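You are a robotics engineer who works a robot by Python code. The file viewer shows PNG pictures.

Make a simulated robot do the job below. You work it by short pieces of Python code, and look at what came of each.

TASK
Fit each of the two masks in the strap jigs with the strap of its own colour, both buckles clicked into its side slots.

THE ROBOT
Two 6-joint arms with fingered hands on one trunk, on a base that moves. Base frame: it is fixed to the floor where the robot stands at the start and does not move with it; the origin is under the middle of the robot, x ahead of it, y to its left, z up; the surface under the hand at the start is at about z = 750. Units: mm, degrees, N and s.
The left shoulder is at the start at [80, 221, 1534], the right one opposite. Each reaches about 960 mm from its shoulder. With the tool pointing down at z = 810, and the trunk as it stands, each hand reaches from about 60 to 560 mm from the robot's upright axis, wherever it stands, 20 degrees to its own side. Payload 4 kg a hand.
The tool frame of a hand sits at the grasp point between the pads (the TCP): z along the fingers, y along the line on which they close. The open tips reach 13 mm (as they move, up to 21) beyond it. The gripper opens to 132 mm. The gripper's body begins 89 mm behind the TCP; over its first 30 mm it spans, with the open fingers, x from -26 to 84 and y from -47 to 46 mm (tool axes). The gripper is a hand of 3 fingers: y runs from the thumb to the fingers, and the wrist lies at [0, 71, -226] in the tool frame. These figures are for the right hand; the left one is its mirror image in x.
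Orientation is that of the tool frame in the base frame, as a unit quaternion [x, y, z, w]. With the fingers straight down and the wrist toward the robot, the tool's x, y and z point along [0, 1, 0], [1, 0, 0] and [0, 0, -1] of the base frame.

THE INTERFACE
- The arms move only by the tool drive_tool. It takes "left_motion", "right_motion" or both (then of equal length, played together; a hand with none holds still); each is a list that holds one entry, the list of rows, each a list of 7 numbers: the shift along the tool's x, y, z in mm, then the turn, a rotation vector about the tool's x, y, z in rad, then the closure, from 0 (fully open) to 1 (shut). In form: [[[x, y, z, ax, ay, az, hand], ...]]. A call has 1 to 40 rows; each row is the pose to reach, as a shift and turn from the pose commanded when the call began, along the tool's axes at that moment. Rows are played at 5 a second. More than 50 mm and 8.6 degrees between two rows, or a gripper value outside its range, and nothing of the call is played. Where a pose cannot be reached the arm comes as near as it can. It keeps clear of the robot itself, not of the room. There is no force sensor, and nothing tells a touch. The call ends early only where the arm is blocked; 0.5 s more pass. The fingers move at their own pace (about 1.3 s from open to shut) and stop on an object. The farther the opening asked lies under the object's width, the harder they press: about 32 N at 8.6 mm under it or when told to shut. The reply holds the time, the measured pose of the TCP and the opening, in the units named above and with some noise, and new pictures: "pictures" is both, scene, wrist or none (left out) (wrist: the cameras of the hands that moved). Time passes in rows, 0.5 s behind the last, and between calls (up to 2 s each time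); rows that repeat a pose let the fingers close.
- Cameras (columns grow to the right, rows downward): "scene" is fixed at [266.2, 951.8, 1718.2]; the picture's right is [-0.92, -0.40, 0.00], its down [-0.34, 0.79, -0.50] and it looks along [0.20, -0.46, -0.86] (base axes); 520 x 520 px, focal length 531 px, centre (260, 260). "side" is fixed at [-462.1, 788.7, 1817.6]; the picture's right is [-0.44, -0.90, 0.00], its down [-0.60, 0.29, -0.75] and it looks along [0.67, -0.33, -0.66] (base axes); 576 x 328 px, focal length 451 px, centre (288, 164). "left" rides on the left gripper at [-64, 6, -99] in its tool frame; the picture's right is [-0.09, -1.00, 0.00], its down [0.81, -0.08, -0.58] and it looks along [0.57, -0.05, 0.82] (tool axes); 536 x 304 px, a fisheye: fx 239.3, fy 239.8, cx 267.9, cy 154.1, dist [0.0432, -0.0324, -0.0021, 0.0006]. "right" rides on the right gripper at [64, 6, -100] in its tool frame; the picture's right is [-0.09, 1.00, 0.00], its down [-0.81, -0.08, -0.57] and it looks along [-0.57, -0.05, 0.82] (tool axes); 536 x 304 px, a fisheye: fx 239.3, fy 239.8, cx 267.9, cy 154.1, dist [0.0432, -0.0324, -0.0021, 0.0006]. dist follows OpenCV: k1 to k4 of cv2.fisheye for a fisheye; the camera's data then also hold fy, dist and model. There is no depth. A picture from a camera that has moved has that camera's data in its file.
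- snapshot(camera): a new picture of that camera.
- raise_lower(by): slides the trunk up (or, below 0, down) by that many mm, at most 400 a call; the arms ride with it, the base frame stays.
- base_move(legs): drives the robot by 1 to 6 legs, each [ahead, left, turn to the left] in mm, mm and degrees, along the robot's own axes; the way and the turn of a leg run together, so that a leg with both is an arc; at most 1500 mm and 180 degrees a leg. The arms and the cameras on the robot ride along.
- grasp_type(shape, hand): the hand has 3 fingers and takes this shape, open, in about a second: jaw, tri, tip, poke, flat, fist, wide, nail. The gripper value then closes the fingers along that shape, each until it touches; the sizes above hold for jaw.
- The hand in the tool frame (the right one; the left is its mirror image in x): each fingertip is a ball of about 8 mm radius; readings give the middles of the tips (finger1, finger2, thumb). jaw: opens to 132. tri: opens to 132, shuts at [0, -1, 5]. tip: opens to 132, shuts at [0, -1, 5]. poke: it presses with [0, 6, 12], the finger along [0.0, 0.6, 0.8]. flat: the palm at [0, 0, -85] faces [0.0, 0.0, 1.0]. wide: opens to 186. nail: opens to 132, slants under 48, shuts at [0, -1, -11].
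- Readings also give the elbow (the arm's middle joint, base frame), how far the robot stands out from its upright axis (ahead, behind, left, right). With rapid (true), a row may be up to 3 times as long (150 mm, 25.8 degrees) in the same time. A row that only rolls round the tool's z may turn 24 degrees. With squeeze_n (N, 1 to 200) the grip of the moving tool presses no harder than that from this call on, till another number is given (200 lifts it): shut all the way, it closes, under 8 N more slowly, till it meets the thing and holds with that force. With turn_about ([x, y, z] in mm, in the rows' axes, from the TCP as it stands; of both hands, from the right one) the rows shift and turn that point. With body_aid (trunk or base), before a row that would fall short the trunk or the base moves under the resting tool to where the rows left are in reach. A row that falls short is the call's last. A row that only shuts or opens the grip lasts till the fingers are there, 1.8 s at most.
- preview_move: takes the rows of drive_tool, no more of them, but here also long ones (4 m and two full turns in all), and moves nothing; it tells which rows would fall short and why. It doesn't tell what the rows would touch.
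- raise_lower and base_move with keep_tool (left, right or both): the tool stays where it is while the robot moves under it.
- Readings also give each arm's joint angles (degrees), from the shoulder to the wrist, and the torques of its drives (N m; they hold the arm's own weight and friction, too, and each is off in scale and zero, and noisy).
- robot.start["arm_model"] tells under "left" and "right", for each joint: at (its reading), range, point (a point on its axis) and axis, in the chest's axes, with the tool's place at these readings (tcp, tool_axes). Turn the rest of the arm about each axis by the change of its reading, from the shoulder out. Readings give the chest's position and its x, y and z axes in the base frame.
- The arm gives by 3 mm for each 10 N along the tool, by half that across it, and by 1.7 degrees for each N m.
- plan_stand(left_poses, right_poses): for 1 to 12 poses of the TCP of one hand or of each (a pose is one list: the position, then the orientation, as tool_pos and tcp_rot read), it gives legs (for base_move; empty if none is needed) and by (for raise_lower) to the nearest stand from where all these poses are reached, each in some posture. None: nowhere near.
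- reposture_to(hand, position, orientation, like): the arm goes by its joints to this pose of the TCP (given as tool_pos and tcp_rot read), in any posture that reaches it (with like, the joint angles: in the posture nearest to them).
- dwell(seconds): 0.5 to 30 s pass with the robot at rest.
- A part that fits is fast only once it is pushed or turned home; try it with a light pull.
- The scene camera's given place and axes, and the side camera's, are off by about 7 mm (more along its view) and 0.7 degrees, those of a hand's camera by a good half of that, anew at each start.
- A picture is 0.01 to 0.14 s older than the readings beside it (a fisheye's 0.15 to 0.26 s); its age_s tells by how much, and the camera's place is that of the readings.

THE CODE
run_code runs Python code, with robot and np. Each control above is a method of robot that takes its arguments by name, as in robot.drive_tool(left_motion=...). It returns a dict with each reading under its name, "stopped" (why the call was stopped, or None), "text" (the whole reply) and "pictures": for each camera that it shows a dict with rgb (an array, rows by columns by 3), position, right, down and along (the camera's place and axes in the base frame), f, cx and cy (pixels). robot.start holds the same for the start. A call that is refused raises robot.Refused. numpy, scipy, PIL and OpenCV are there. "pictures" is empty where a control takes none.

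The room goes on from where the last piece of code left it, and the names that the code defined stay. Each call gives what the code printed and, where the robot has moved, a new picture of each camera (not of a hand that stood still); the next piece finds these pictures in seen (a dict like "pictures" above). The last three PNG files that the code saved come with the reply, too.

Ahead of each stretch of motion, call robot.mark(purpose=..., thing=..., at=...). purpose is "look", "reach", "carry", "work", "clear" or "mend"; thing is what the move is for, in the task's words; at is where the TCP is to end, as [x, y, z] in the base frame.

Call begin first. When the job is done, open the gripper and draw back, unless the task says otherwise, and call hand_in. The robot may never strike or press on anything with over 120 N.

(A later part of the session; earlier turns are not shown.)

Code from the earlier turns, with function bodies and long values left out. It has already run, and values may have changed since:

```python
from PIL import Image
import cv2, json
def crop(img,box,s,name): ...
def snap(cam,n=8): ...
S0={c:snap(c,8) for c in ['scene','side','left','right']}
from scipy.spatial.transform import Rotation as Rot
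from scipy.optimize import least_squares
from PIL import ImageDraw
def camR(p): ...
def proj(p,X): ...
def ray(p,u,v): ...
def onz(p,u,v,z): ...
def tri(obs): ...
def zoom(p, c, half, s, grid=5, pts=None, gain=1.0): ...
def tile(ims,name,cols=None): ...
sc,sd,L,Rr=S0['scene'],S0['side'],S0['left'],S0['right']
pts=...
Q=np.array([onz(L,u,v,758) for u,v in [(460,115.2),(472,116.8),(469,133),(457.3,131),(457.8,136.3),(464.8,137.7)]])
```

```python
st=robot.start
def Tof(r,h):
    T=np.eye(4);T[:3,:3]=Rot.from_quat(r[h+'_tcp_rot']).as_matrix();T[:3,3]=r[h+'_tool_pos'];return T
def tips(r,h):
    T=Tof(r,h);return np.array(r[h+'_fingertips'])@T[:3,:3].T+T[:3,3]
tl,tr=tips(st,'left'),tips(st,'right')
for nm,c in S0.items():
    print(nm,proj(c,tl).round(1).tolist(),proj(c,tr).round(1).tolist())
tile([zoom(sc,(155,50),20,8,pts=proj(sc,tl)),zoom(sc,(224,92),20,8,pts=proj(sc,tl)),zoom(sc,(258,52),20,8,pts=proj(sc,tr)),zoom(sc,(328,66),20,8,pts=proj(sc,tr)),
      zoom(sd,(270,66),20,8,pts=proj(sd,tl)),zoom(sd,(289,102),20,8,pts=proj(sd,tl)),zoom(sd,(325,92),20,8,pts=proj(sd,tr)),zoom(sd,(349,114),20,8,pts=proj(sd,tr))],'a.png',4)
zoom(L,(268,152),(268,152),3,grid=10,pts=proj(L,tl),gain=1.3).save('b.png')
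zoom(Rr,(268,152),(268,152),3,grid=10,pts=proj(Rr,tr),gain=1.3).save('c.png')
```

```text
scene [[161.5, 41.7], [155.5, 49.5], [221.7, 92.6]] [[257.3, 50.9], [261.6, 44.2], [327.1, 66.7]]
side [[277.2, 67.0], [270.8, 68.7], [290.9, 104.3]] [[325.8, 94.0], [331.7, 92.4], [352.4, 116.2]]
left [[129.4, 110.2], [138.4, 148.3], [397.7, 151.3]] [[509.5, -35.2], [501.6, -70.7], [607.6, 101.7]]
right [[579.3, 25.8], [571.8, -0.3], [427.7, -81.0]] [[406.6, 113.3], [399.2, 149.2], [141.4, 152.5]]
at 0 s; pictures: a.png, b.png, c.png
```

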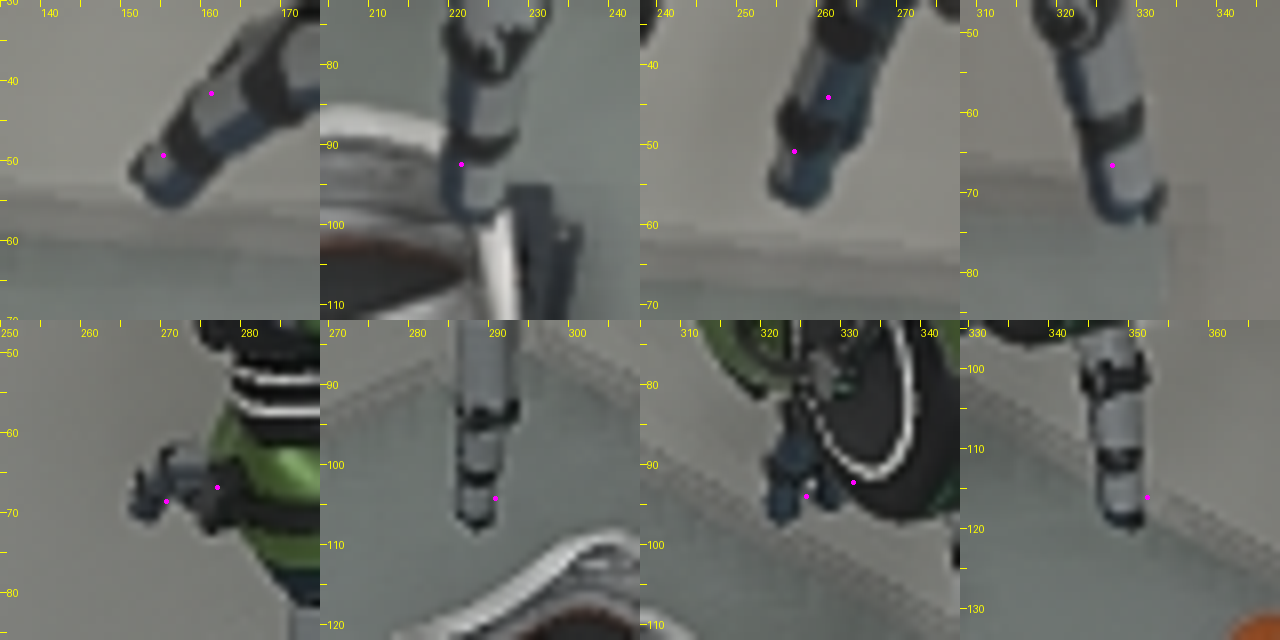

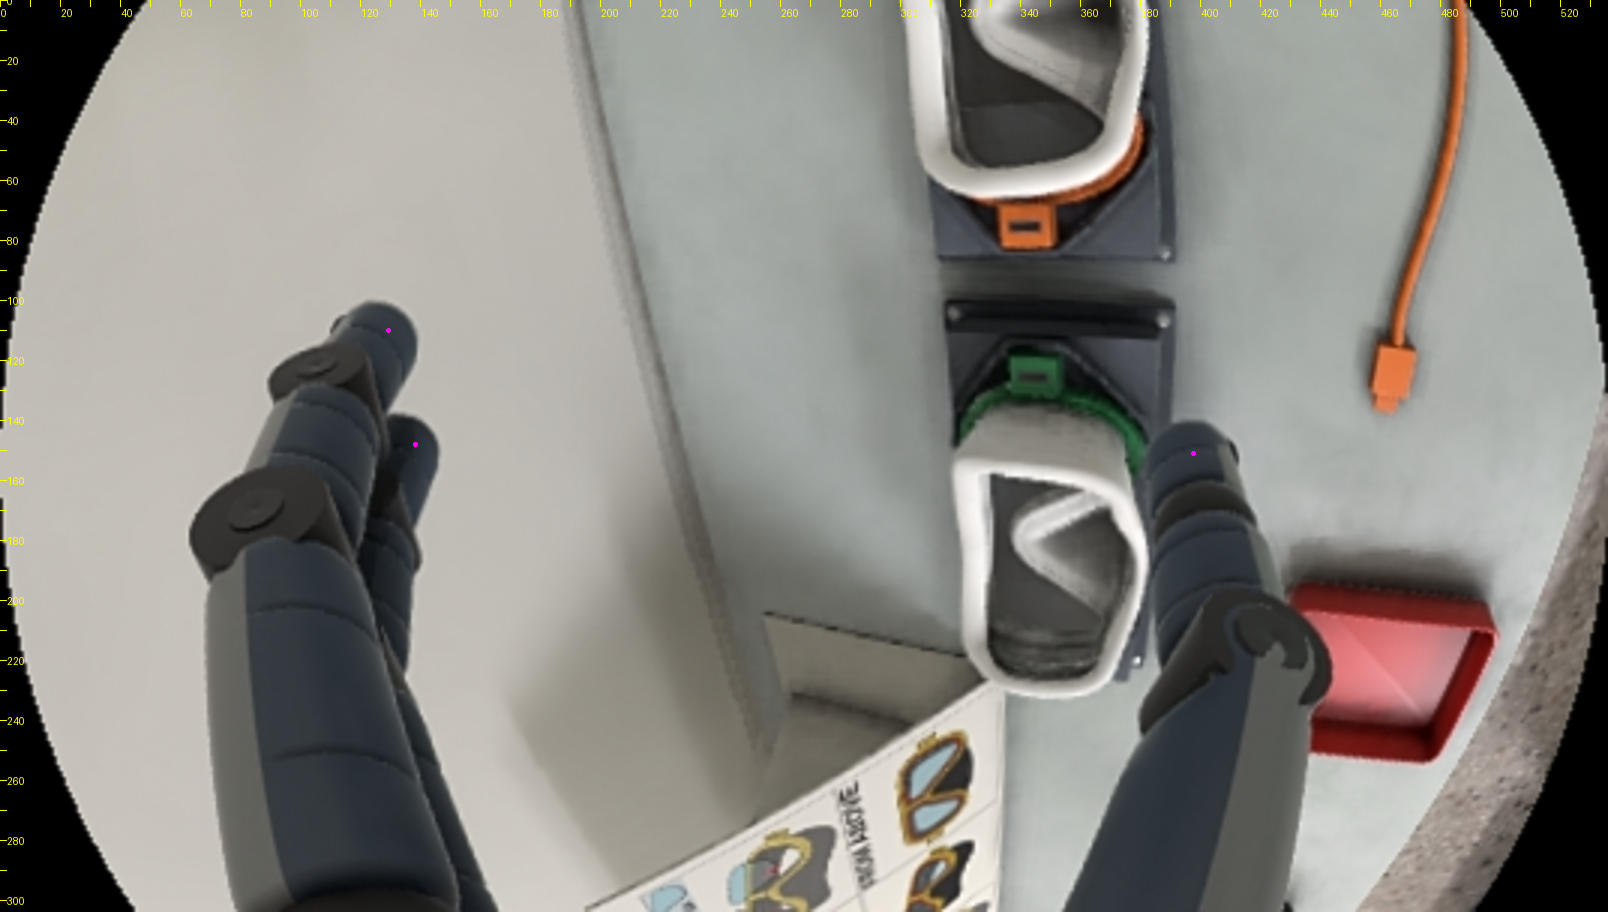

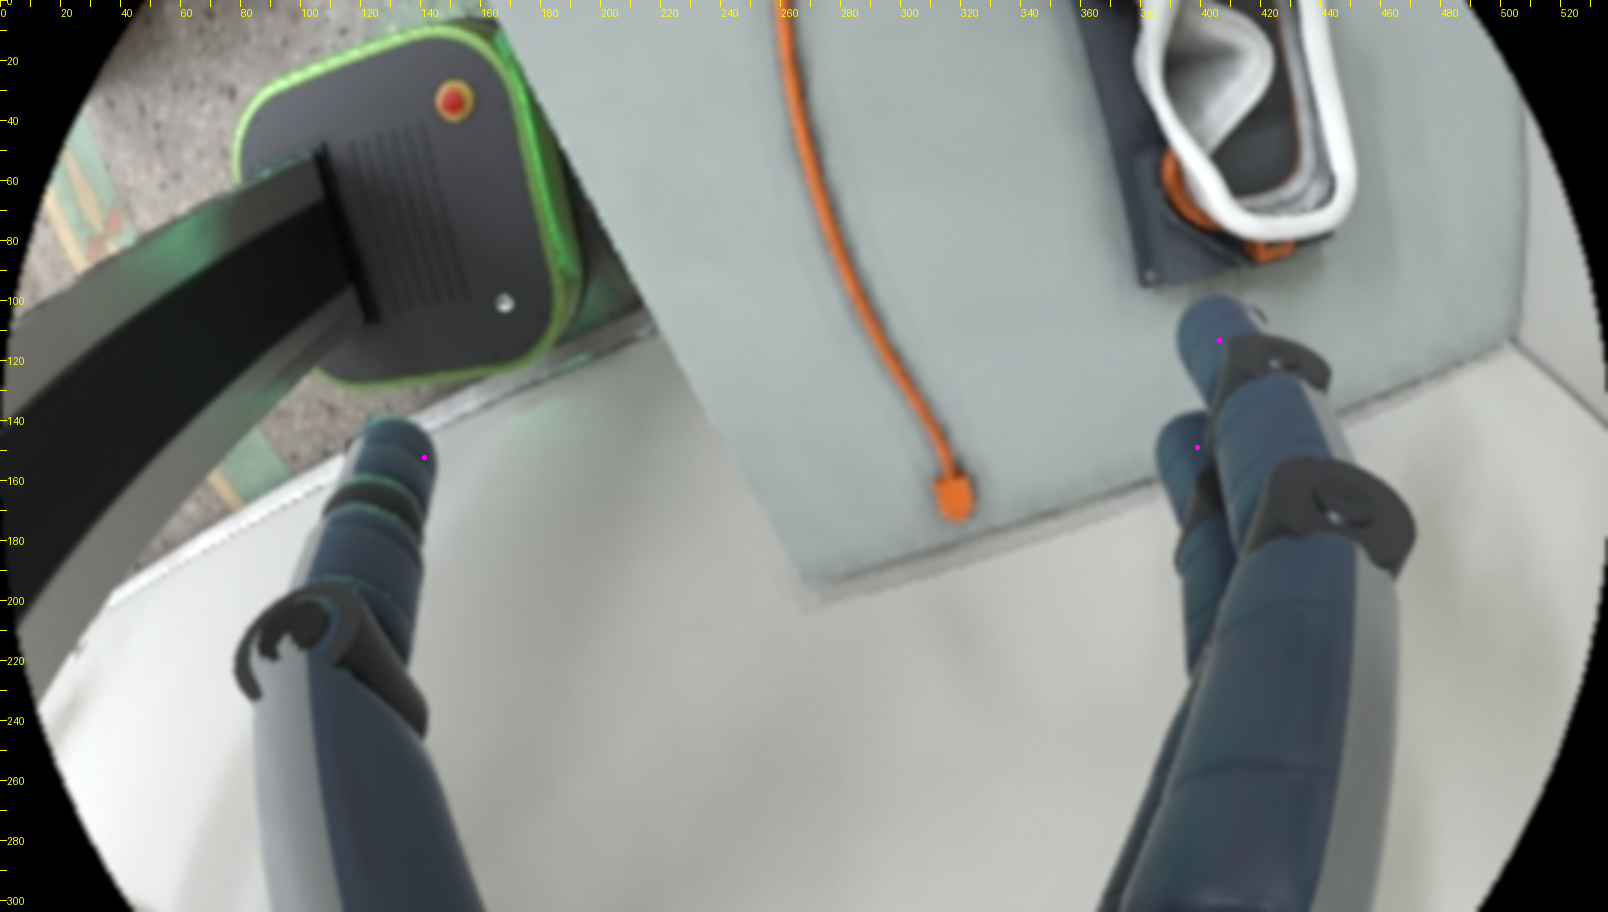

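```python
def adj(p,d):
    # d: shift (mm, camera axes) and turn (rad, camera axes)
    q=dict(p);R=camR(p);q['position']=np.array(p['position'])+R@d[:3];R2=R@Rot.from_rotvec(d[3:6]).as_matrix()
    q['right'],q['down'],q['along']=R2.T;return q
obs={
'oRb':{'scene':(290.7,78.8),'side':(366.8,133.2),'right':(318.3,165.0)},
'oLb':{'scene':(268.3,185.2),'side':(296.3,173.0),'left':(464.5,123.8)},
'gRb':{'scene':(223.0,279.0),'side':(227.4,198.0)},
'gLb':{'scene':(193.2,461.3),'side':(127.8,258.8)},
'oLs':{'scene':(198.3,146.8),'side':(276.7,135.2),'left':(341.5,75.5)},
'gLs':{'scene':(178.2,235.8),'side':(224,164.8)},
'sc_oLf':{'side':(284.5,151.4),'left':(388.3,84.5),'scene':(222.5,166.4)},
'sc_gLf':{'side':(231.6,183.4),'scene':(206,255),'left':(379,220.3)},
'sc_oRf':{'scene':(234.3,101.3),'right':(383.3,92)},
'sc_gRf':{'scene':(220.3,177),'left':(388,106.5)},
'sc_oLb':{'scene':(178,161.5),'side':(265.5,138.4)},
'corner':{'scene':(333.5,71),'side':(396,143),'right':(268,194.5)},
'cornerB':{'scene':(127,59),'side':(293,85.5),'right':(503,114)},
'red':{'scene':(402.5,303.5),'right':(151,33.5)},
'led':{'scene':(424.5,235.3),'right':(168.3,100.6),'side':(427.5,301)},
}
known=[('scene',tl[1],(156.3,52.6)),('scene',tl[2],(222.7,96.3)),('scene',tr[0],(258.3,54.3)),('scene',tr[2],(328,70.2)),
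 ('side',tl[1],(268.3,69)),('side',tl[2],(288.5,105.5)),('side',tr[0],(322.8,95.3)),('side',tr[2],(349,117.5)),
 ('left',tl[0],(124.5,114.5)),('left',tl[1],(134,150)),('left',tl[2],(398,154.5)),
 ('right',tr[0],(403.5,112.5)),('right',tr[1],(397,149.5)),('right',tr[2],(131,153))]
cams=['scene','side','left','right'];names=list(obs)
X0=[tri([(S0[c],*uv) for c,uv in obs[n].items()])[0] for n in names]
def res(x,show=False):
    C={c:adj(S0[c],x[6*i:6*i+6]) for i,c in enumerate(cams)};X=dict(zip(names,x[24:].reshape(-1,3)));r=[]
    for n in names:
        for c,uv in obs[n].items():
            e=proj(C[c],X[n])[0]-uv; r+=list(e/(1.5 if 'corner' in n else 0.4))
            if show:print(n,c,e)
    for c,Pk,uv in known:
        e=proj(C[c],Pk)[0]-uv;r+=list(e/(0.5 if c in('scene','side') else 1.2))
        if show:print('tip',c,e)
    for i,c in enumerate(cams):
        k=1 if i<2 else .6
        r+=list(x[6*i:6*i+3]/(np.array([5,5,8])*k))+list(x[6*i+3:6*i+6]/np.radians(.5*k))
    zb=[X[n][2] for n in['oRb','oLb','gRb','gLb']];r+=list((zb-np.mean(zb))/0.7)
    zs=[X[n][2] for n in names if n.startswith('sc_')];r+=list((zs-np.mean(zs))/0.5)
    r+=[(X['oLs'][2]-X['gLs'][2])/0.5,(X['corner'][2]-np.mean(zb)+7)/2,(X['cornerB'][2]-np.mean(zb)+7)/2]
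    return (C,X) if show else np.array(r)
s=least_squares(res,np.r_[np.zeros(24),np.ravel(X0)],loss='soft_l1')
C0,X=res(s.x,True)
CAL={c:s.x[6*i:6*i+6] for i,c in enumerate(cams)}
for c in cams:print(c,CAL[c][:3],np.degrees(CAL[c][3:]))
for n in X:print(n,X[n])
```

```text
oRb scene [ 0.02 -0.03]
oRb side [ 0.01 -0.32]
oRb right [-0.06 -0.07]
oLb scene [0.16 0.39]
oLb side [ 0.06 -0.24]
oLb left [-0.09 -0.09]
gRb scene [ 0.17 -0.09]
gRb side [-0.38 -0.14]
gLb scene [-0.02 -0.1 ]
gLb side [-0.09  0.16]
oLs scene [-0.11  0.21]
oLs side [ 0.67 -0.48]
oLs left [0.02 0.04]
gLs scene [-0.06  0.19]
gLs side [ 0.29 -0.15]
sc_oLf side [-0.46  0.66]
sc_oLf left [ 0.06 -0.11]
sc_oLf scene [-0.06 -0.08]
sc_gLf side [0.03 0.1 ]
sc_gLf scene [-0.18 -0.08]
sc_gLf left [0.11 0.05]
sc_oRf scene [-0.08 -0.17]
sc_oRf right [-0.08 -0.06]
sc_gRf scene [-0.05 -0.15]
sc_gRf left [0.03 0.07]
sc_oLb scene [-0.07 -0.01]
sc_oLb side [0.08 0.12]
corner scene [0.15 2.32]
corner side [ 0.43 -0.05]
corner right [0.53 0.48]
cornerB scene [ 0.33 -0.92]
cornerB side [ 1.04 -0.28]
cornerB right [ 0.44 -1.2 ]
red scene [ 0.06 -0.03]
red right [ 0.05 -0.06]
led scene [-0.01  0.06]
led right [-0.02  0.12]
led side [-0.06 -0.  ]
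tip scene [0.11 0.51]
tip scene [ 0.03 -0.27]
tip scene [-0.02  0.06]
tip scene [ 0.15 -0.25]
tip side [-0.13  0.82]
tip side [-0.39 -0.06]
tip side [0.04 0.08]
tip side [0.28 0.08]
tip left [ 0.12 -1.7 ]
tip left [0.06 1.28]
tip left [-0.72  0.25]
tip right [0.69 0.14]
tip right [-0.44  0.51]
tip right [ 0.34 -0.28]
scene [-0.77 -1.27  2.75] [ 0.31 -0.09  0.07]
side [-0.15  1.13 -4.96] [ 0.16  0.4  -0.25]
left [ 0.92 -1.84  2.23] [ 0.    0.24 -0.09]
right [ 4.27 -0.13  4.3 ] [ 0.11  0.04 -0.16]
oRb [ 637.92 -106.44  756.82]
oLb [553.67 243.54 757.13]
gRb [545.02 503.5  756.76]
gLb [439.96 845.28 756.96]
oLs [735.9  230.12 792.86]
gLs [663.83 465.69 792.89]
sc_oLf [675.83 231.74 754.76]
sc_gLf [604.06 464.87 754.64]
sc_oRf [740.7   25.   754.64]
sc_gRf [667.01 262.14 754.57]
sc_oLb [778.78 259.83 754.69]
corner [ 543.2  -178.28  750.25]
cornerB [1080.16  -15.1   749.58]
red [151.36 130.78 254.51]
led [ 152.3  -139.03  253.52]
at 0 s; pictures: none, as the robot has not moved
```

```python
th=np.radians(16.9);Dv=np.array([np.cos(th),np.sin(th),0]);Uv=np.array([-np.sin(th),np.cos(th),0]);Zv=np.array([0,0,1.])
RT=np.array([Dv,Uv,Zv]).T
tb=lambda P:np.array(P)@RT
for n in X:print(n,tb(X[n]))
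sc,sd,L,Rr=[C0[c] for c in cams]
print('baseboard foot',tb(onz(sc,326,231,0)),tb(onz(sc,395,236,0)),tb(onz(sd,370,260,0)),tb(onz(sd,400,287,0)))
print('gR slot',tb(onz(L,344.3,125.7,792.9)))
print('oR lug outer corners',tb(onz(Rr,420.5,87.5,792.9)),tb(onz(Rr,431.5,84,792.9)))
print('oL lug corners',[tb(onz(L,u,v,792.9)) for u,v in[(333,68),(349.5,67.7),(350.5,82.5),(334,82.5)]])
print('gR lug corners',[tb(onz(L,u,v,792.9)) for u,v in[(336.5,119),(352.5,118.5),(352.5,131.5),(337,131.5)]])
print('oL slot corners',[tb(onz(L,u,v,792.9)) for u,v in[(336,73.7),(346.7,73.7),(346.7,77.4),(336,77.4)]])
for z in (830,840,850):print('skirt top',z,tb(onz(sc,200,127,z)),tb(onz(L,340,64,z)),tb(onz(sc,180,214,z)),tb(onz(L,340,155,z)),tb(onz(sc,188,165,z)),tb(onz(Rr,425,78,z)),tb(onz(sc,206,86,z)))
print('poster',tb(onz(sc,163,262,750)),tb(onz(sc,115,476,750)),tb(tri([(sc,52,177),(sd,173.5,93)])[0]))
print('tray',[tb(onz(sc,u,v,778)) for u,v in [(249,224),(309,229),(306,273),(243,268)]], tb(tri([(sc,306,273),(sd,265,213)])[0]))
print('yellow',tb(tri([(sc,259,358),(sd,198,234.5)])[0]),tb(tri([(sc,247.5,459.5),(sd,141.5,266.5)])[0]),[tb(onz(sc,u,v,810)) for u,v in[(235,380),(227,440),(287,405)]])
print('o cord',[tb(onz(sc,u,v,753))[:2] for u,v in[(289.5,84),(289.5,95),(291,115),(288,135),(281,155),(273,170),(269,181)]])
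print('g cord',[tb(onz(sc,u,v,753))[:2] for u,v in[(223,285),(221,297),(209,320),(200,350),(196,390),(197,440),(195,453)]])
print('post',tb(tri([(sc,136,517),(sd,77.5,250)])[0]))
print('oR buckle',[tb(onz(Rr,u,v,757.5))[:2] for u,v in[(311,160),(322,158),(324.8,168),(313.8,171)]],[tb(onz(sc,u,v,757.5))[:2] for u,v in[(286.3,82),(294,82.5),(295.5,77),(287.5,76.5)]])
print('oL buckle',[tb(onz(L,u,v,757.5))[:2] for u,v in[(460,115.2),(472,116.8),(469,133),(457.3,131)]])
print('gL buckle',[tb(onz(sc,u,v,757.5))[:2] for u,v in[(187.7,453.6),(199.8,454.6),(197.8,469.2),(186.3,468.2)]])
print('gR buckle',[tb(onz(sc,u,v,757.5))[:2] for u,v in[(218,284),(227.3,284.7),(228.7,274.3),(219.7,273.5)]])
```

```text
oRb [ 579.43 -287.29  756.82]
oLb [600.56  72.07 757.13]
gRb [667.85 323.31 756.76]
gLb [666.68 680.88 756.96]
oLs [771.01   6.25 792.86]
gLs [770.54 252.61 792.89]
sc_oLf [714.01  25.27 754.76]
sc_gLf [713.11 269.19 754.64]
sc_oRf [ 715.98 -191.4   754.64]
sc_gRf [714.41  56.92 754.57]
sc_oLb [820.68  22.21 754.69]
corner [ 467.92 -328.49  750.25]
cornerB [1029.12 -328.45  749.58]
red [182.84  81.13 254.51]
led [ 105.31 -177.3   253.52]
baseboard foot [ 409.51 -330.12    0.  ] [ 144.24 -336.45    0.  ] [ 479.83 -336.89    0.  ] [ 286.78 -319.17    0.  ]
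gR slot [771.16  74.04 792.9 ]
oR lug outer corners [ 763.11 -182.55  792.9 ] [ 783.52 -182.44  792.9 ]
oL lug corners [array([781.17,  -3.66, 792.9 ]), array([760.09,  -3.47, 792.9 ]), array([760.1 ,  15.24, 792.9 ]), array([781.54,  15.09, 792.9 ])]
gR lug corners [array([781.59,  64.91, 792.9 ]), array([759.6,  63.2, 792.9]), array([760.02,  81.78, 792.9 ]), array([781.8 ,  83.21, 792.9 ])]
oL slot corners [array([777.94,   3.74, 792.9 ]), array([764.19,   4.01, 792.9 ]), array([764.53,   8.7 , 792.9 ]), array([778.35,   8.5 , 792.9 ])]
skirt top 830 [767.64 -20.63 830.  ] [763.23 -13.43 830.  ] [767.35 222.69 830.  ] [769.34  98.67 830.  ] [774.54  92.88 830.  ] [ 750.07 -150.72  830.  ] [ 775.97 -154.54  830.  ]
skirt top 840 [764.98 -11.02 840.  ] [760.95 -14.78 840.  ] [764.7  229.55 840.  ] [766.82  93.02 840.  ] [771.81 101.2  840.  ] [ 744.02 -145.54  840.  ] [ 773.23 -143.42  840.  ]
skirt top 850 [762.33  -1.42 850.  ] [758.66 -16.13 850.  ] [762.05 236.41 850.  ] [764.3   87.37 850.  ] [769.08 109.53 850.  ] [ 737.96 -140.36  850.  ] [ 770.48 -132.3   850.  ]
poster [800.91 293.71 750.  ] [796.   718.32 750.  ] [ 944.91  301.94 1020.1 ]
tray [array([629.61, 196.42, 778.  ]), array([501.36, 195.04, 778.  ]), array([500.37, 302.5 , 778.  ]), array([628.48, 305.11, 778.  ])] [500.89 307.6  799.37]
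yellow [573.63 497.82 796.68] [571.92 677.41 814.04] [array([610.21, 548.07, 810.  ]), array([609.56, 650.14, 810.  ]), array([516.05, 581.48, 810.  ])]
o cord [array([ 581.14, -271.58]), array([ 577.7 , -230.84]), array([ 567.96, -160.22]), array([569.66, -92.02]), array([580.75, -26.19]), array([595.1 ,  21.76]), array([601.02,  55.35])]
g cord [array([666.65, 335.4 ]), array([666.63, 362.98]), array([682.64, 415.73]), array([689.74, 479.43]), array([683.92, 556.97]), array([666.78, 644.66]), array([666.47, 666.59])]
post [728.97 780.25 826.45]
oR buckle [array([ 570.34, -271.36]), array([ 589.57, -274.54]), array([ 588.85, -298.09]), array([ 568.35, -297.05])] [array([ 589.85, -273.02]), array([ 569.71, -273.34]), array([ 567.46, -294.61]), array([ 588.53, -294.21])]
oL buckle [array([609.26,  60.47]), array([590.29,  60.87]), array([591.07,  84.77]), array([610.05,  83.66])]
gL buckle [array([678.2 , 669.74]), array([657.16, 669.03]), array([656.53, 692.83]), array([676.28, 693.44])]
gR buckle [array([676.51, 336.57]), array([657.4 , 336.05]), array([658.  , 311.73]), array([676.75, 311.92])]
at 0 s; pictures: none, as the robot has not moved
```

```python
def W(d,u,z): return RT@np.array([d,u,z],float)
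robot.mark(purpose='reach',thing='green strap buckle',at=W(666.7,681,760).round().tolist())
r=robot.grasp_type(shape='tip',hand='left')
print(r['text'])
```

```text
time_s: 0.9
left_tool_pos: [728.7, 221.8, 1003.3]
left_tcp_rot: [0.685, 0.686, 0.175, 0.174]
left_finger_gap: 131.9
left_shape: tip
left_fingertips: [[-12.4, 74.4, 4.8], [12.0, 74.2, 5.2], [0.0, -74.9, 4.2]]
left_joint angles: [0.0, 36.6, 0.0, 56.7, 0.1, -104.6, 0.0]
left_joint torques: [-0.77, 22.59, 2.15, 7.39, -0.07, -0.01, -0.09]
left_elbow: [332.9, 221.0, 1256.2]
right_tool_pos: [563.4, 93.5, 992.1]
right_tcp_rot: [0.707, 0.707, -0.001, 0.0]
right_finger_gap: 132.0
right_shape: jaw
right_fingertips: [[11.5, 74.1, 4.8], [-11.8, 74.6, 5.1], [0.2, -74.7, 4.3]]
right_joint angles: [-29.8, 47.3, 0.0, 34.2, 20.7, -116.0, 33.1]
right_joint torques: [-0.77, 22.38, 1.41, 7.0, 0.17, -0.51, -0.01]
right_elbow: [340.7, -70.8, 1308.8]
trunk travel left (down, up): [-787.0, 53.0]
robot x, y, heading: [1.1, 4.2, -0.1]
stands out: [807.0, 290.0, 294.0, 317.0]
chest position: [5.0, 0.3, 1533.8]
chest axes: [[1.0, 0.0, -0.0035], [0.0, 1.0, -0.0009], [0.0035, 0.0009, 1.0]]
at 1 s; pictures: scene, side
```

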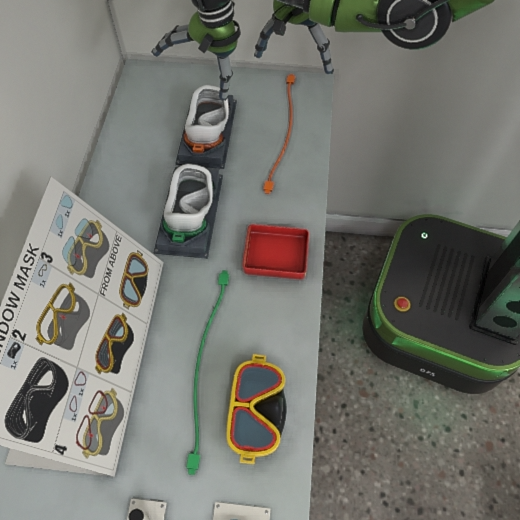

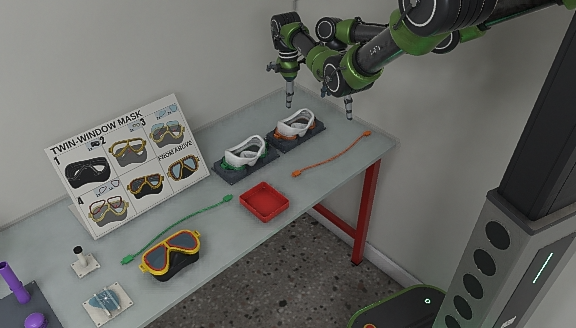

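```python
r=robot.drive_tool(left_motion=[[[0,0,0,0,0,0,0.74]]],pictures='wrist')
print(r['left_finger_gap'],r['left_fingertips'],r['left_tool_pos'])
p=snap('left',4);pl=adj(p,CAL['left'])
zoom(pl,(268,152),(268,152),3,grid=10,pts=proj(pl,tips(r,'left')),gain=1.3).save('a.png')
```

```text
32.9 [[-11.8, 24.3, 4.5], [11.9, 25.3, 5.1], [0.0, -26.6, 4.1]] [728.1, 220.7, 1005.0]
at 4 s; pictures: scene, left, side, a.png
```

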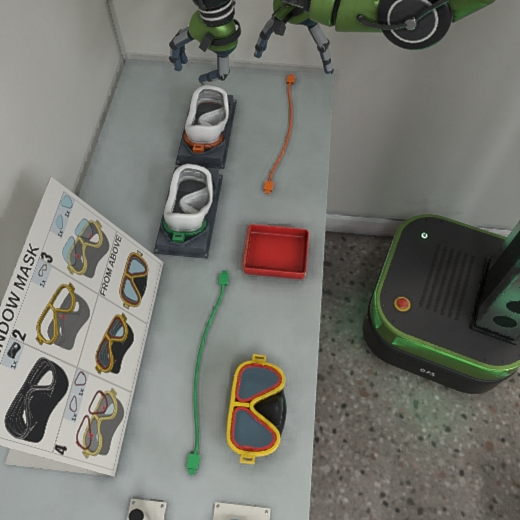

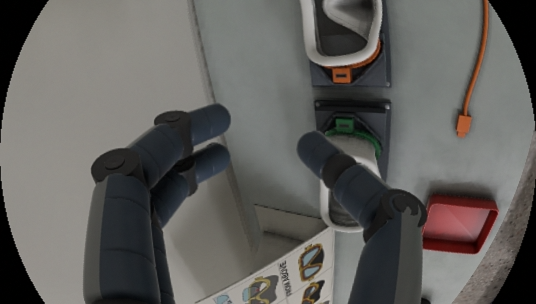

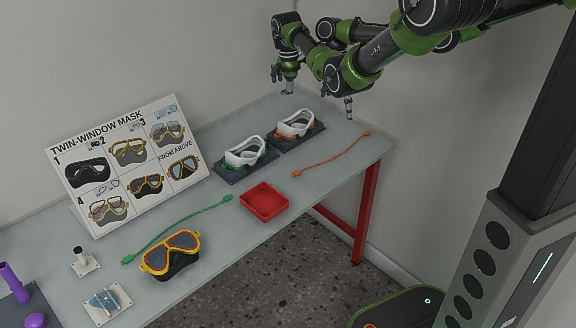

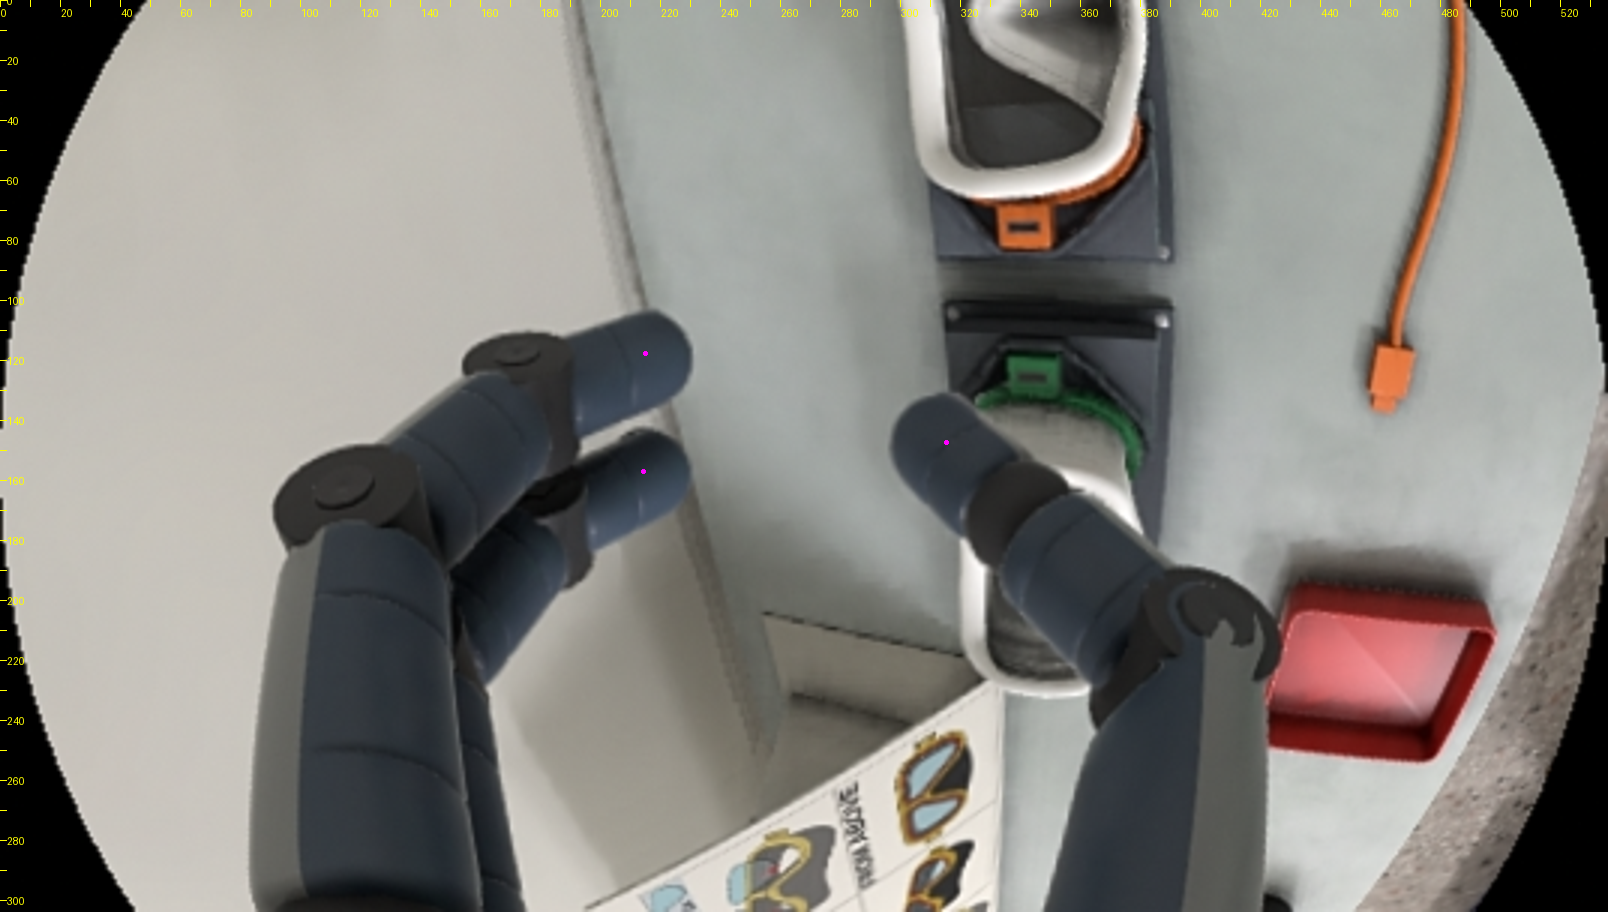

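```python
TL=Tof(r,'left')
def onplane_tool(p,T,u,v,x):
    o,d=ray(p,u,v);o=T[:3,:3].T@(o-T[:3,3]);d=T[:3,:3].T@d;return o+d*(x-o[0])/d[0]
print('tip shape f1 DIP,PIP',onplane_tool(pl,TL,172,117,-22),onplane_tool(pl,TL,114,163,-24))
print('thumb DIP,PIP',onplane_tool(pl,TL,339,169,-4),onplane_tool(pl,TL,405,205,-12))
TL0=Tof(st,'left')
print('open f1 DIP,PIP',onplane_tool(L,TL0,105,122,-22),onplane_tool(L,TL0,84,171,-24))
print('open thumb DIP,PIP',onplane_tool(L,TL0,402,170,-4),onplane_tool(L,TL0,422,212,-12))
s2=adj(snap('scene',6),CAL['scene']);sd2=adj(snap('side',6),CAL['side'])
def tw(T,P):return np.atleast_2d(P)@T[:3,:3].T+T[:3,3]
pp=tw(TL,[[0,0,0],[0,0,-85],[0,0,-138],[0,25.7,-172],[0,71,-226],[-64,6,-99],[0,47,-110],[0,-47,-110]])
TR=Tof(r,'right');pq=tw(TR,[[0,0,0],[0,0,-85],[0,0,-138],[0,25.7,-172],[0,71,-226],[64,6,-99],[0,47,-110],[0,-47,-110]])
tile([zoom(s2,(250,45),(90,45),7,grid=5,pts=np.r_[proj(s2,pp),proj(s2,pq)],gain=1.5),zoom(sd2,(320,55),(70,50),9,grid=5,pts=np.r_[proj(sd2,pp),proj(sd2,pq)],gain=1.8)],'a.png',1)
print('mm/px side at wrist',np.linalg.norm(pp[4]-sd2['position'])/450.6,np.linalg.norm(pq[4]-sd2['position'])/450.6)
```

```text
tip shape f1 DIP,PIP [-22.    37.38 -16.66] [-24.    44.07 -49.72]
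thumb DIP,PIP [ -4.   -32.61 -17.95] [-12.   -48.75 -46.65]
open f1 DIP,PIP [-22.    66.57 -22.55] [-24.    53.68 -54.37]
open thumb DIP,PIP [ -4.   -66.1  -15.42] [-12.   -53.91 -50.14]
mm/px side at wrist 3.124951017899737 3.1867143540247467
at 4 s; pictures: a.png
```

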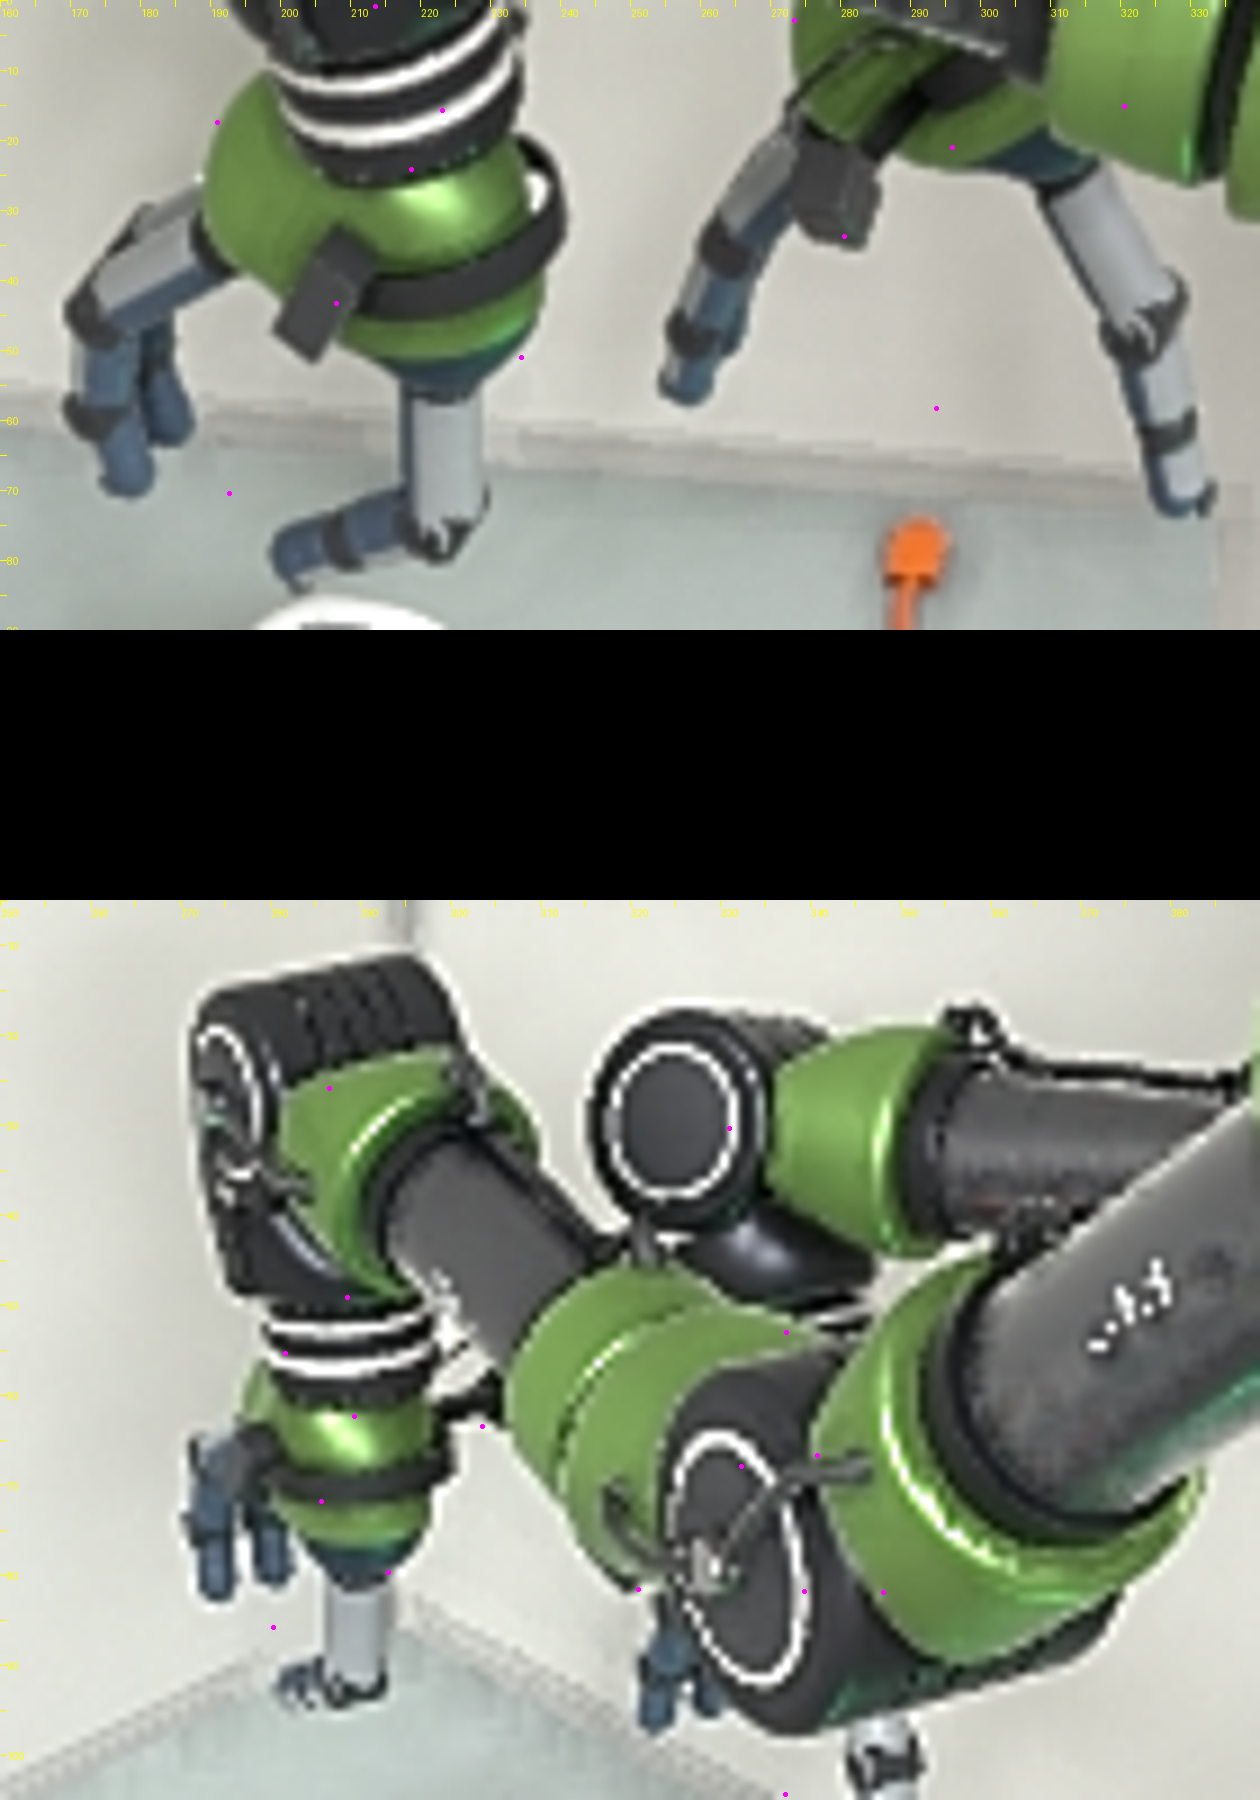

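```python
AM=st['arm_model']
JI=[0,1,3,4,5,6]
def fk(h,q,chest=np.eye(4),full=False):
    m=AM[h];T=np.eye(4);P=[];A=[]
    for k,i in enumerate(JI):
        a=np.array(m['axis'][i]);a=a/np.linalg.norm(a);p=np.array(m['point'][i])
        TT=chest@T;P.append(TT[:3,:3]@p+TT[:3,3]);A.append(TT[:3,:3]@a)
        R=Rot.from_rotvec(a*np.radians(q[k]-m['at'][i])).as_matrix();M=np.eye(4);M[:3,:3]=R;M[:3,3]=p-R@p;T=T@M
    E=np.eye(4);U_,_,Vt=np.linalg.svd(np.array(m['tool_axes']).T);E[:3,:3]=U_@Vt;E[:3,3]=m['tcp']
    E=chest@T@E
    return (E,np.array(P),np.array(A)) if full else E
LIM=np.array([AM['left']['range'][i] for i in JI])
def ik(h,T,q0,chest,it=60):
    q=np.array(q0,float)
    for i in range(it):
        E,P,A=fk(h,q,chest,True)
        e=np.r_[T[:3,3]-E[:3,3],300*Rot.from_matrix(T[:3,:3]@E[:3,:3].T).as_rotvec()]
        if np.linalg.norm(e)<0.05:break
        J=np.r_[np.cross(A,E[:3,3]-P).T,300*A.T]
        dq=np.degrees(J.T@np.linalg.solve(J@J.T+25*np.eye(6),e));m=np.abs(dq).max()
        q+=dq*min(1,15/m)
    return q,np.linalg.norm(e)
def chestT(d,u,z,hd=0):
    T=np.eye(4);T[:3,:3]=Rot.from_euler('z',16.9+hd,degrees=True).as_matrix();T[:3,3]=W(d,u,z)+T[:3,:3]@[4,-4,0];return T
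def chest_of(r):
    T=np.eye(4);T[:3,:3]=np.array(r['chest axes']).T;T[:3,3]=r['chest position'];return T
def qof(r,h):return np.array(r[h+'_joint angles'])[JI]
print(fk('right',qof(r,'right'),chest_of(r))[:3,3],r['right_tool_pos'])
SK=np.radians(20.0)
def grasp_T(c,e,n,a,t,sk=SK):
    """c pinch middle, e toward tongue, n top face normal, a thumb->finger, t lean"""
    t=np.radians(t);z=np.sin(t)*e-np.cos(t)*n;b=np.cos(t)*e+np.sin(t)*n
    y=np.cos(sk)*a+np.sin(sk)*b;x=np.cross(y,z);sg=np.sign(x@b)
    T=np.eye(4);T[:3,:3]=np.array([x,y,z]).T;T[:3,3]=c-T[:3,:3]@np.array([-6*sg,-0.5,4.6]);return T
def pose(side,c,pitch,t,a):
    # side +1: tongue toward +u ; pitch 0 flat .. 90 tongue down
    p=np.radians(pitch);e=side*Uv*np.cos(p)-Zv*np.sin(p);n=side*Uv*np.sin(p)+Zv*np.cos(p)
    return grasp_T(c,e,n,a*Dv,t)
def allsol(h,T,ch):
    out=[]
    for q0 in ([0,40,50,0,-90,0],[0,40,50,90,-40,90],[0,40,50,-90,-40,-90]):
        q,e=ik(h,T,q0,ch)
        if e<0.5:
            q2=q.copy();q2[3]+=180;q2[4]*=-1;q2[5]+=180
            q2,_=ik(h,T,q2,ch)
            for k in (q,q2):
                k=(k+180)%360-180;out.append((k.round(0),round(min((k-LIM[:,0]).min(),(LIM[:,1]-k).min()))))
            break
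    return out
jobs={'gR':('right',-1,(667.5,328),(771,74),60,-1),'gL':('left',1,(666.7,677),(770.5,253),50,1),
      'oR':('right',-1,(579,-281),(772,-173),68,-1),'oL':('left',1,(600.5,68),(771,6),50,1)}
for nm,stand in [('g',(150,330,1400)),('g',(200,330,1300)),('o',(150,30,1400)),('o',(180,30,1300))]:
    ch=chestT(*stand);print(stand)
    for k,(h,side,b,s_,t,a) in jobs.items():
        if k[0]!=nm:continue
        print(' ',k,'pick',allsol(h,pose(side,W(*b,758),0,t,a),ch))
        print(' ',k,'ins ',allsol(h,pose(side,W(*s_,810),90,t,a),ch))
```

```text
[559.38  91.96 992.67] [563.9, 93.2, 991.7]
(150, 330, 1400)
  gR pick []
  gR ins  [(array([ 20.,  21.,  64.,  55., -65., 135.]), 37), (array([  20.,   21.,   64., -125.,   65.,  -45.]), 39)]
  gL pick [(array([  -3.,   25.,   46.,  -26., -112.,   39.]), 3), (array([  -3.,   25.,   46.,  154.,  112., -141.]), 3)]
  gL ins  []
(200, 330, 1300)
  gR pick [(array([ -52.,   23.,   60.,  -55.,  -90., -166.]), 6), (array([-52.,  23.,  60., 125.,  90.,  14.]), 25)]
  gR ins  [(array([ 22.,  13.,  92.,  50., -79., 151.]), 21), (array([  22.,   13.,   92., -130.,   79.,  -29.]), 34)]
  gL pick [(array([  -3.,   11.,   83.,  -34., -133.,   26.]), -18), (array([  -3.,   11.,   83.,  146.,  133., -154.]), -18)]
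  gL ins  [(array([ -12.,   31.,   60.,   61., -117.,   34.]), -2), (array([ -12.,   31.,   60., -119.,  117., -146.]), -2)]
(150, 30, 1400)
  oR pick [(array([ -22.,   -6.,   76.,  -66.,  -62., -172.]), 0), (array([-22.,  -6.,  76., 114.,  62.,   8.]), 50)]
  oR ins  [(array([ 11.,  17.,  73.,  44., -60., 144.]), 28), (array([  11.,   17.,   73., -136.,   60.,  -36.]), 28)]
  oL pick []
  oL ins  []
(180, 30, 1300)
  oR pick [(array([-25., -15., 102., -60., -72., 173.]), -1), (array([-25., -15., 102., 120.,  72.,  -7.]), 43)]
  oR ins  [(array([ 12.,  13.,  95.,  39., -74., 157.]), 15), (array([  12.,   13.,   95., -141.,   74.,  -23.]), 23)]
  oL pick [(array([ -40.,   24.,   65.,    4., -138.,   78.]), -23), (array([ -40.,   24.,   65., -176.,  138., -102.]), -23)]
  oL ins  [(array([  -7.,   34.,   55.,   58., -121.,   29.]), -6), (array([  -7.,   34.,   55., -122.,  121., -151.]), -6)]
at 4 s; pictures: none, as the robot has not moved
```

```python
# fast FK/IK
def rod(a,t):
    K=np.array([[0,-a[2],a[1]],[a[2],0,-a[0]],[-a[1],a[0],0]]);return np.eye(3)+np.sin(t)*K+(1-np.cos(t))*K@K
_AM={}
for h in AM:
    m=AM[h];ax=np.array([m['axis'][i] for i in JI]);ax/=np.linalg.norm(ax,axis=1)[:,None]
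    U_,_,Vt=np.linalg.svd(np.array(m['tool_axes']).T)
    _AM[h]=(ax,np.array([m['point'][i] for i in JI]),np.array([m['at'][i] for i in JI]),U_@Vt,np.array(m['tcp']))
def fk(h,q,chest=np.eye(4),full=False):
    ax,pt,at,Re,pe=_AM[h];R=chest[:3,:3].copy();t=chest[:3,3].copy();P=np.zeros((6,3));A=np.zeros((6,3));dq=np.radians(q-at)
    for k in range(6):
        P[k]=R@pt[k]+t;A[k]=R@ax[k];R=R@rod(ax[k],dq[k]);t=P[k]-R@pt[k]
    E=np.eye(4);E[:3,:3]=R@Re;E[:3,3]=R@pe+t
    return (E,P,A) if full else E
def ik(h,T,q0,chest,it=30):
    q=np.array(q0,float)
    for i in range(it):
        E,P,A=fk(h,q,chest,True)
        e=np.r_[T[:3,3]-E[:3,3],300*cv2.Rodrigues(T[:3,:3]@E[:3,:3].T)[0].ravel()]
        if np.linalg.norm(e)<0.1:break
        J=np.r_[np.cross(A,E[:3,3]-P).T,300*A.T]
        dq=np.degrees(J.T@np.linalg.solve(J@J.T+25*np.eye(6),e));m=np.abs(dq).max()
        q+=dq*min(1,25/m)
    return q,np.linalg.norm(e)
def marg(q):return min((q-LIM[:,0]).min(),(LIM[:,1]-q).min())
import time
def track(h,side,b,s_,t,a,ch,q0):
    Ts=[pose(side,W(*s_,810),90,t,a),pose(side,W(*b,820),90,t,a),pose(side,W(*b,800),60,t,a),pose(side,W(*b,780),30,t,a),pose(side,W(*b,758),0,t,a)]
    q=np.array(q0,float);out=[]
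    for T in Ts:
        q,e=ik(h,T,q,ch)
        if e>1:return None
        out.append(q)
    return np.array(out)
t0=time.time()
for z in (1100,1200,1300):
  for stand in [(120,20,z),(180,20,z)]:
    ch=chestT(*stand);print(stand)
    o=track('right',-1,(579,-281),(772,-173),68,-1,ch,[10,10,90,40,-70,150]);print(o if o is None else o.round(0))
    o=track('left',1,(600.5,68),(771,6),60,-1,ch,[10,10,90,40,-70,150]);print(o if o is None else o.round(0))
print(time.time()-t0)
```

```text
(120, 20, 1100)
[[   9.   33.   99.   35.  -93.  174.]
 [  31.   18.  129.   52. -113.  173.]
 [  13.   14.  138.   16. -116.  156.]
 [  -8.    6.  136.  -23. -104.  141.]
 [ -22.   -2.  123.  -54.  -89.  142.]]
[[ -10.   32.   99.   28.  -80.  189.]
 [  -4.   12.  134.   32.  -96.  194.]
 [ -22.   18.  130.   -1. -109.  181.]
 [ -37.   21.  118.  -33. -110.  168.]
 [ -46.   21.   98.  -58. -106.  161.]]
(180, 20, 1100)
[[  10.   26.  112.   37.  -98.  176.]
 [  37.   12.  138.   58. -117.  175.]
 [  16.    8.  148.   18. -120.  156.]
 [ -10.   -2.  146.  -24. -106.  142.]
 [ -27.  -10.  131.  -56.  -92.  144.]]
[[ -11.   24.  111.   27.  -85.  192.]
 [  -5.    5.  144.   31.  -98.  196.]
 [ -26.   13.  140.   -4. -113.  183.]
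 [ -43.   15.  126.  -37. -115.  169.]
 [ -52.   16.  106.  -61. -111.  161.]]
(120, 20, 1200)
[[   9.   26.   93.   36.  -81.  166.]
 [  31.    6.  123.   48. -102.  159.]
 [  13.    1.  132.   14.  -97.  151.]
 [  -8.   -4.  127.  -22.  -87.  149.]
 [ -22.   -6.  110.  -55.  -79.  156.]]
[[-10.  25.  92.  30. -68. 182.]
 [ -4.   1. 127.  32. -80. 184.]
 [-22.   7. 125.  -1. -91. 182.]
 [-37.  12. 111. -31. -96. 176.]
 [-46.  17.  87. -55. -97. 174.]]
(180, 20, 1200)
[[  10.   17.  106.   36.  -86.  168.]
 [  37.   -0.  132.   51. -106.  158.]
 [  16.   -7.  141.   16.  -98.  149.]
 [ -10.  -13.  136.  -23.  -87.  150.]
 [ -27.  -14.  118.  -57.  -82.  159.]]
[[ -11.   16.  104.   28.  -71.  185.]
 [  -5.   -8.  136.   31.  -80.  185.]
 [ -26.   -1.  134.   -4.  -93.  185.]
 [ -43.    6.  119.  -34. -101.  179.]
 [ -52.   11.   95.  -57. -103.  176.]]
(120, 20, 1300)
[[  9.  22.  82.  38. -69. 156.]
 [ 31.  -0. 113.  47. -90. 147.]
 [ 13.  -6. 121.  14. -80. 146.]
 [ -8.  -9. 115. -24. -70. 156.]
 [-22.  -6.  94. -59. -70. 171.]]
[[-10.  21.  80.  34. -55. 173.]
 [ -5.  -5. 115.  35. -65. 174.]
 [-22.  -0. 114.  -1. -74. 182.]
 [-37.   7.  99. -31. -83. 185.]
 [-46.  17.  70. -55. -87. 188.]]
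(180, 20, 1300)
[[ 10.  12.  95.  38. -73. 158.]
 [ 37.  -8. 121.  49. -94. 143.]
 [ 16. -16. 129.  16. -79. 143.]
 [-10. -18. 123. -25. -70. 158.]
 [-27. -14. 101. -60. -74. 174.]]
[[-11.  12.  93.  32. -58. 177.]
 [ -5. -15. 124.  35. -64. 174.]
 [-26.  -9. 123.  -4. -75. 186.]
 [-43.   0. 107. -33. -87. 188.]
 [-52.  10.  79. -55. -93. 189.]]
0.17503571510314941
at 4 s; pictures: none, as the robot has not moved
```

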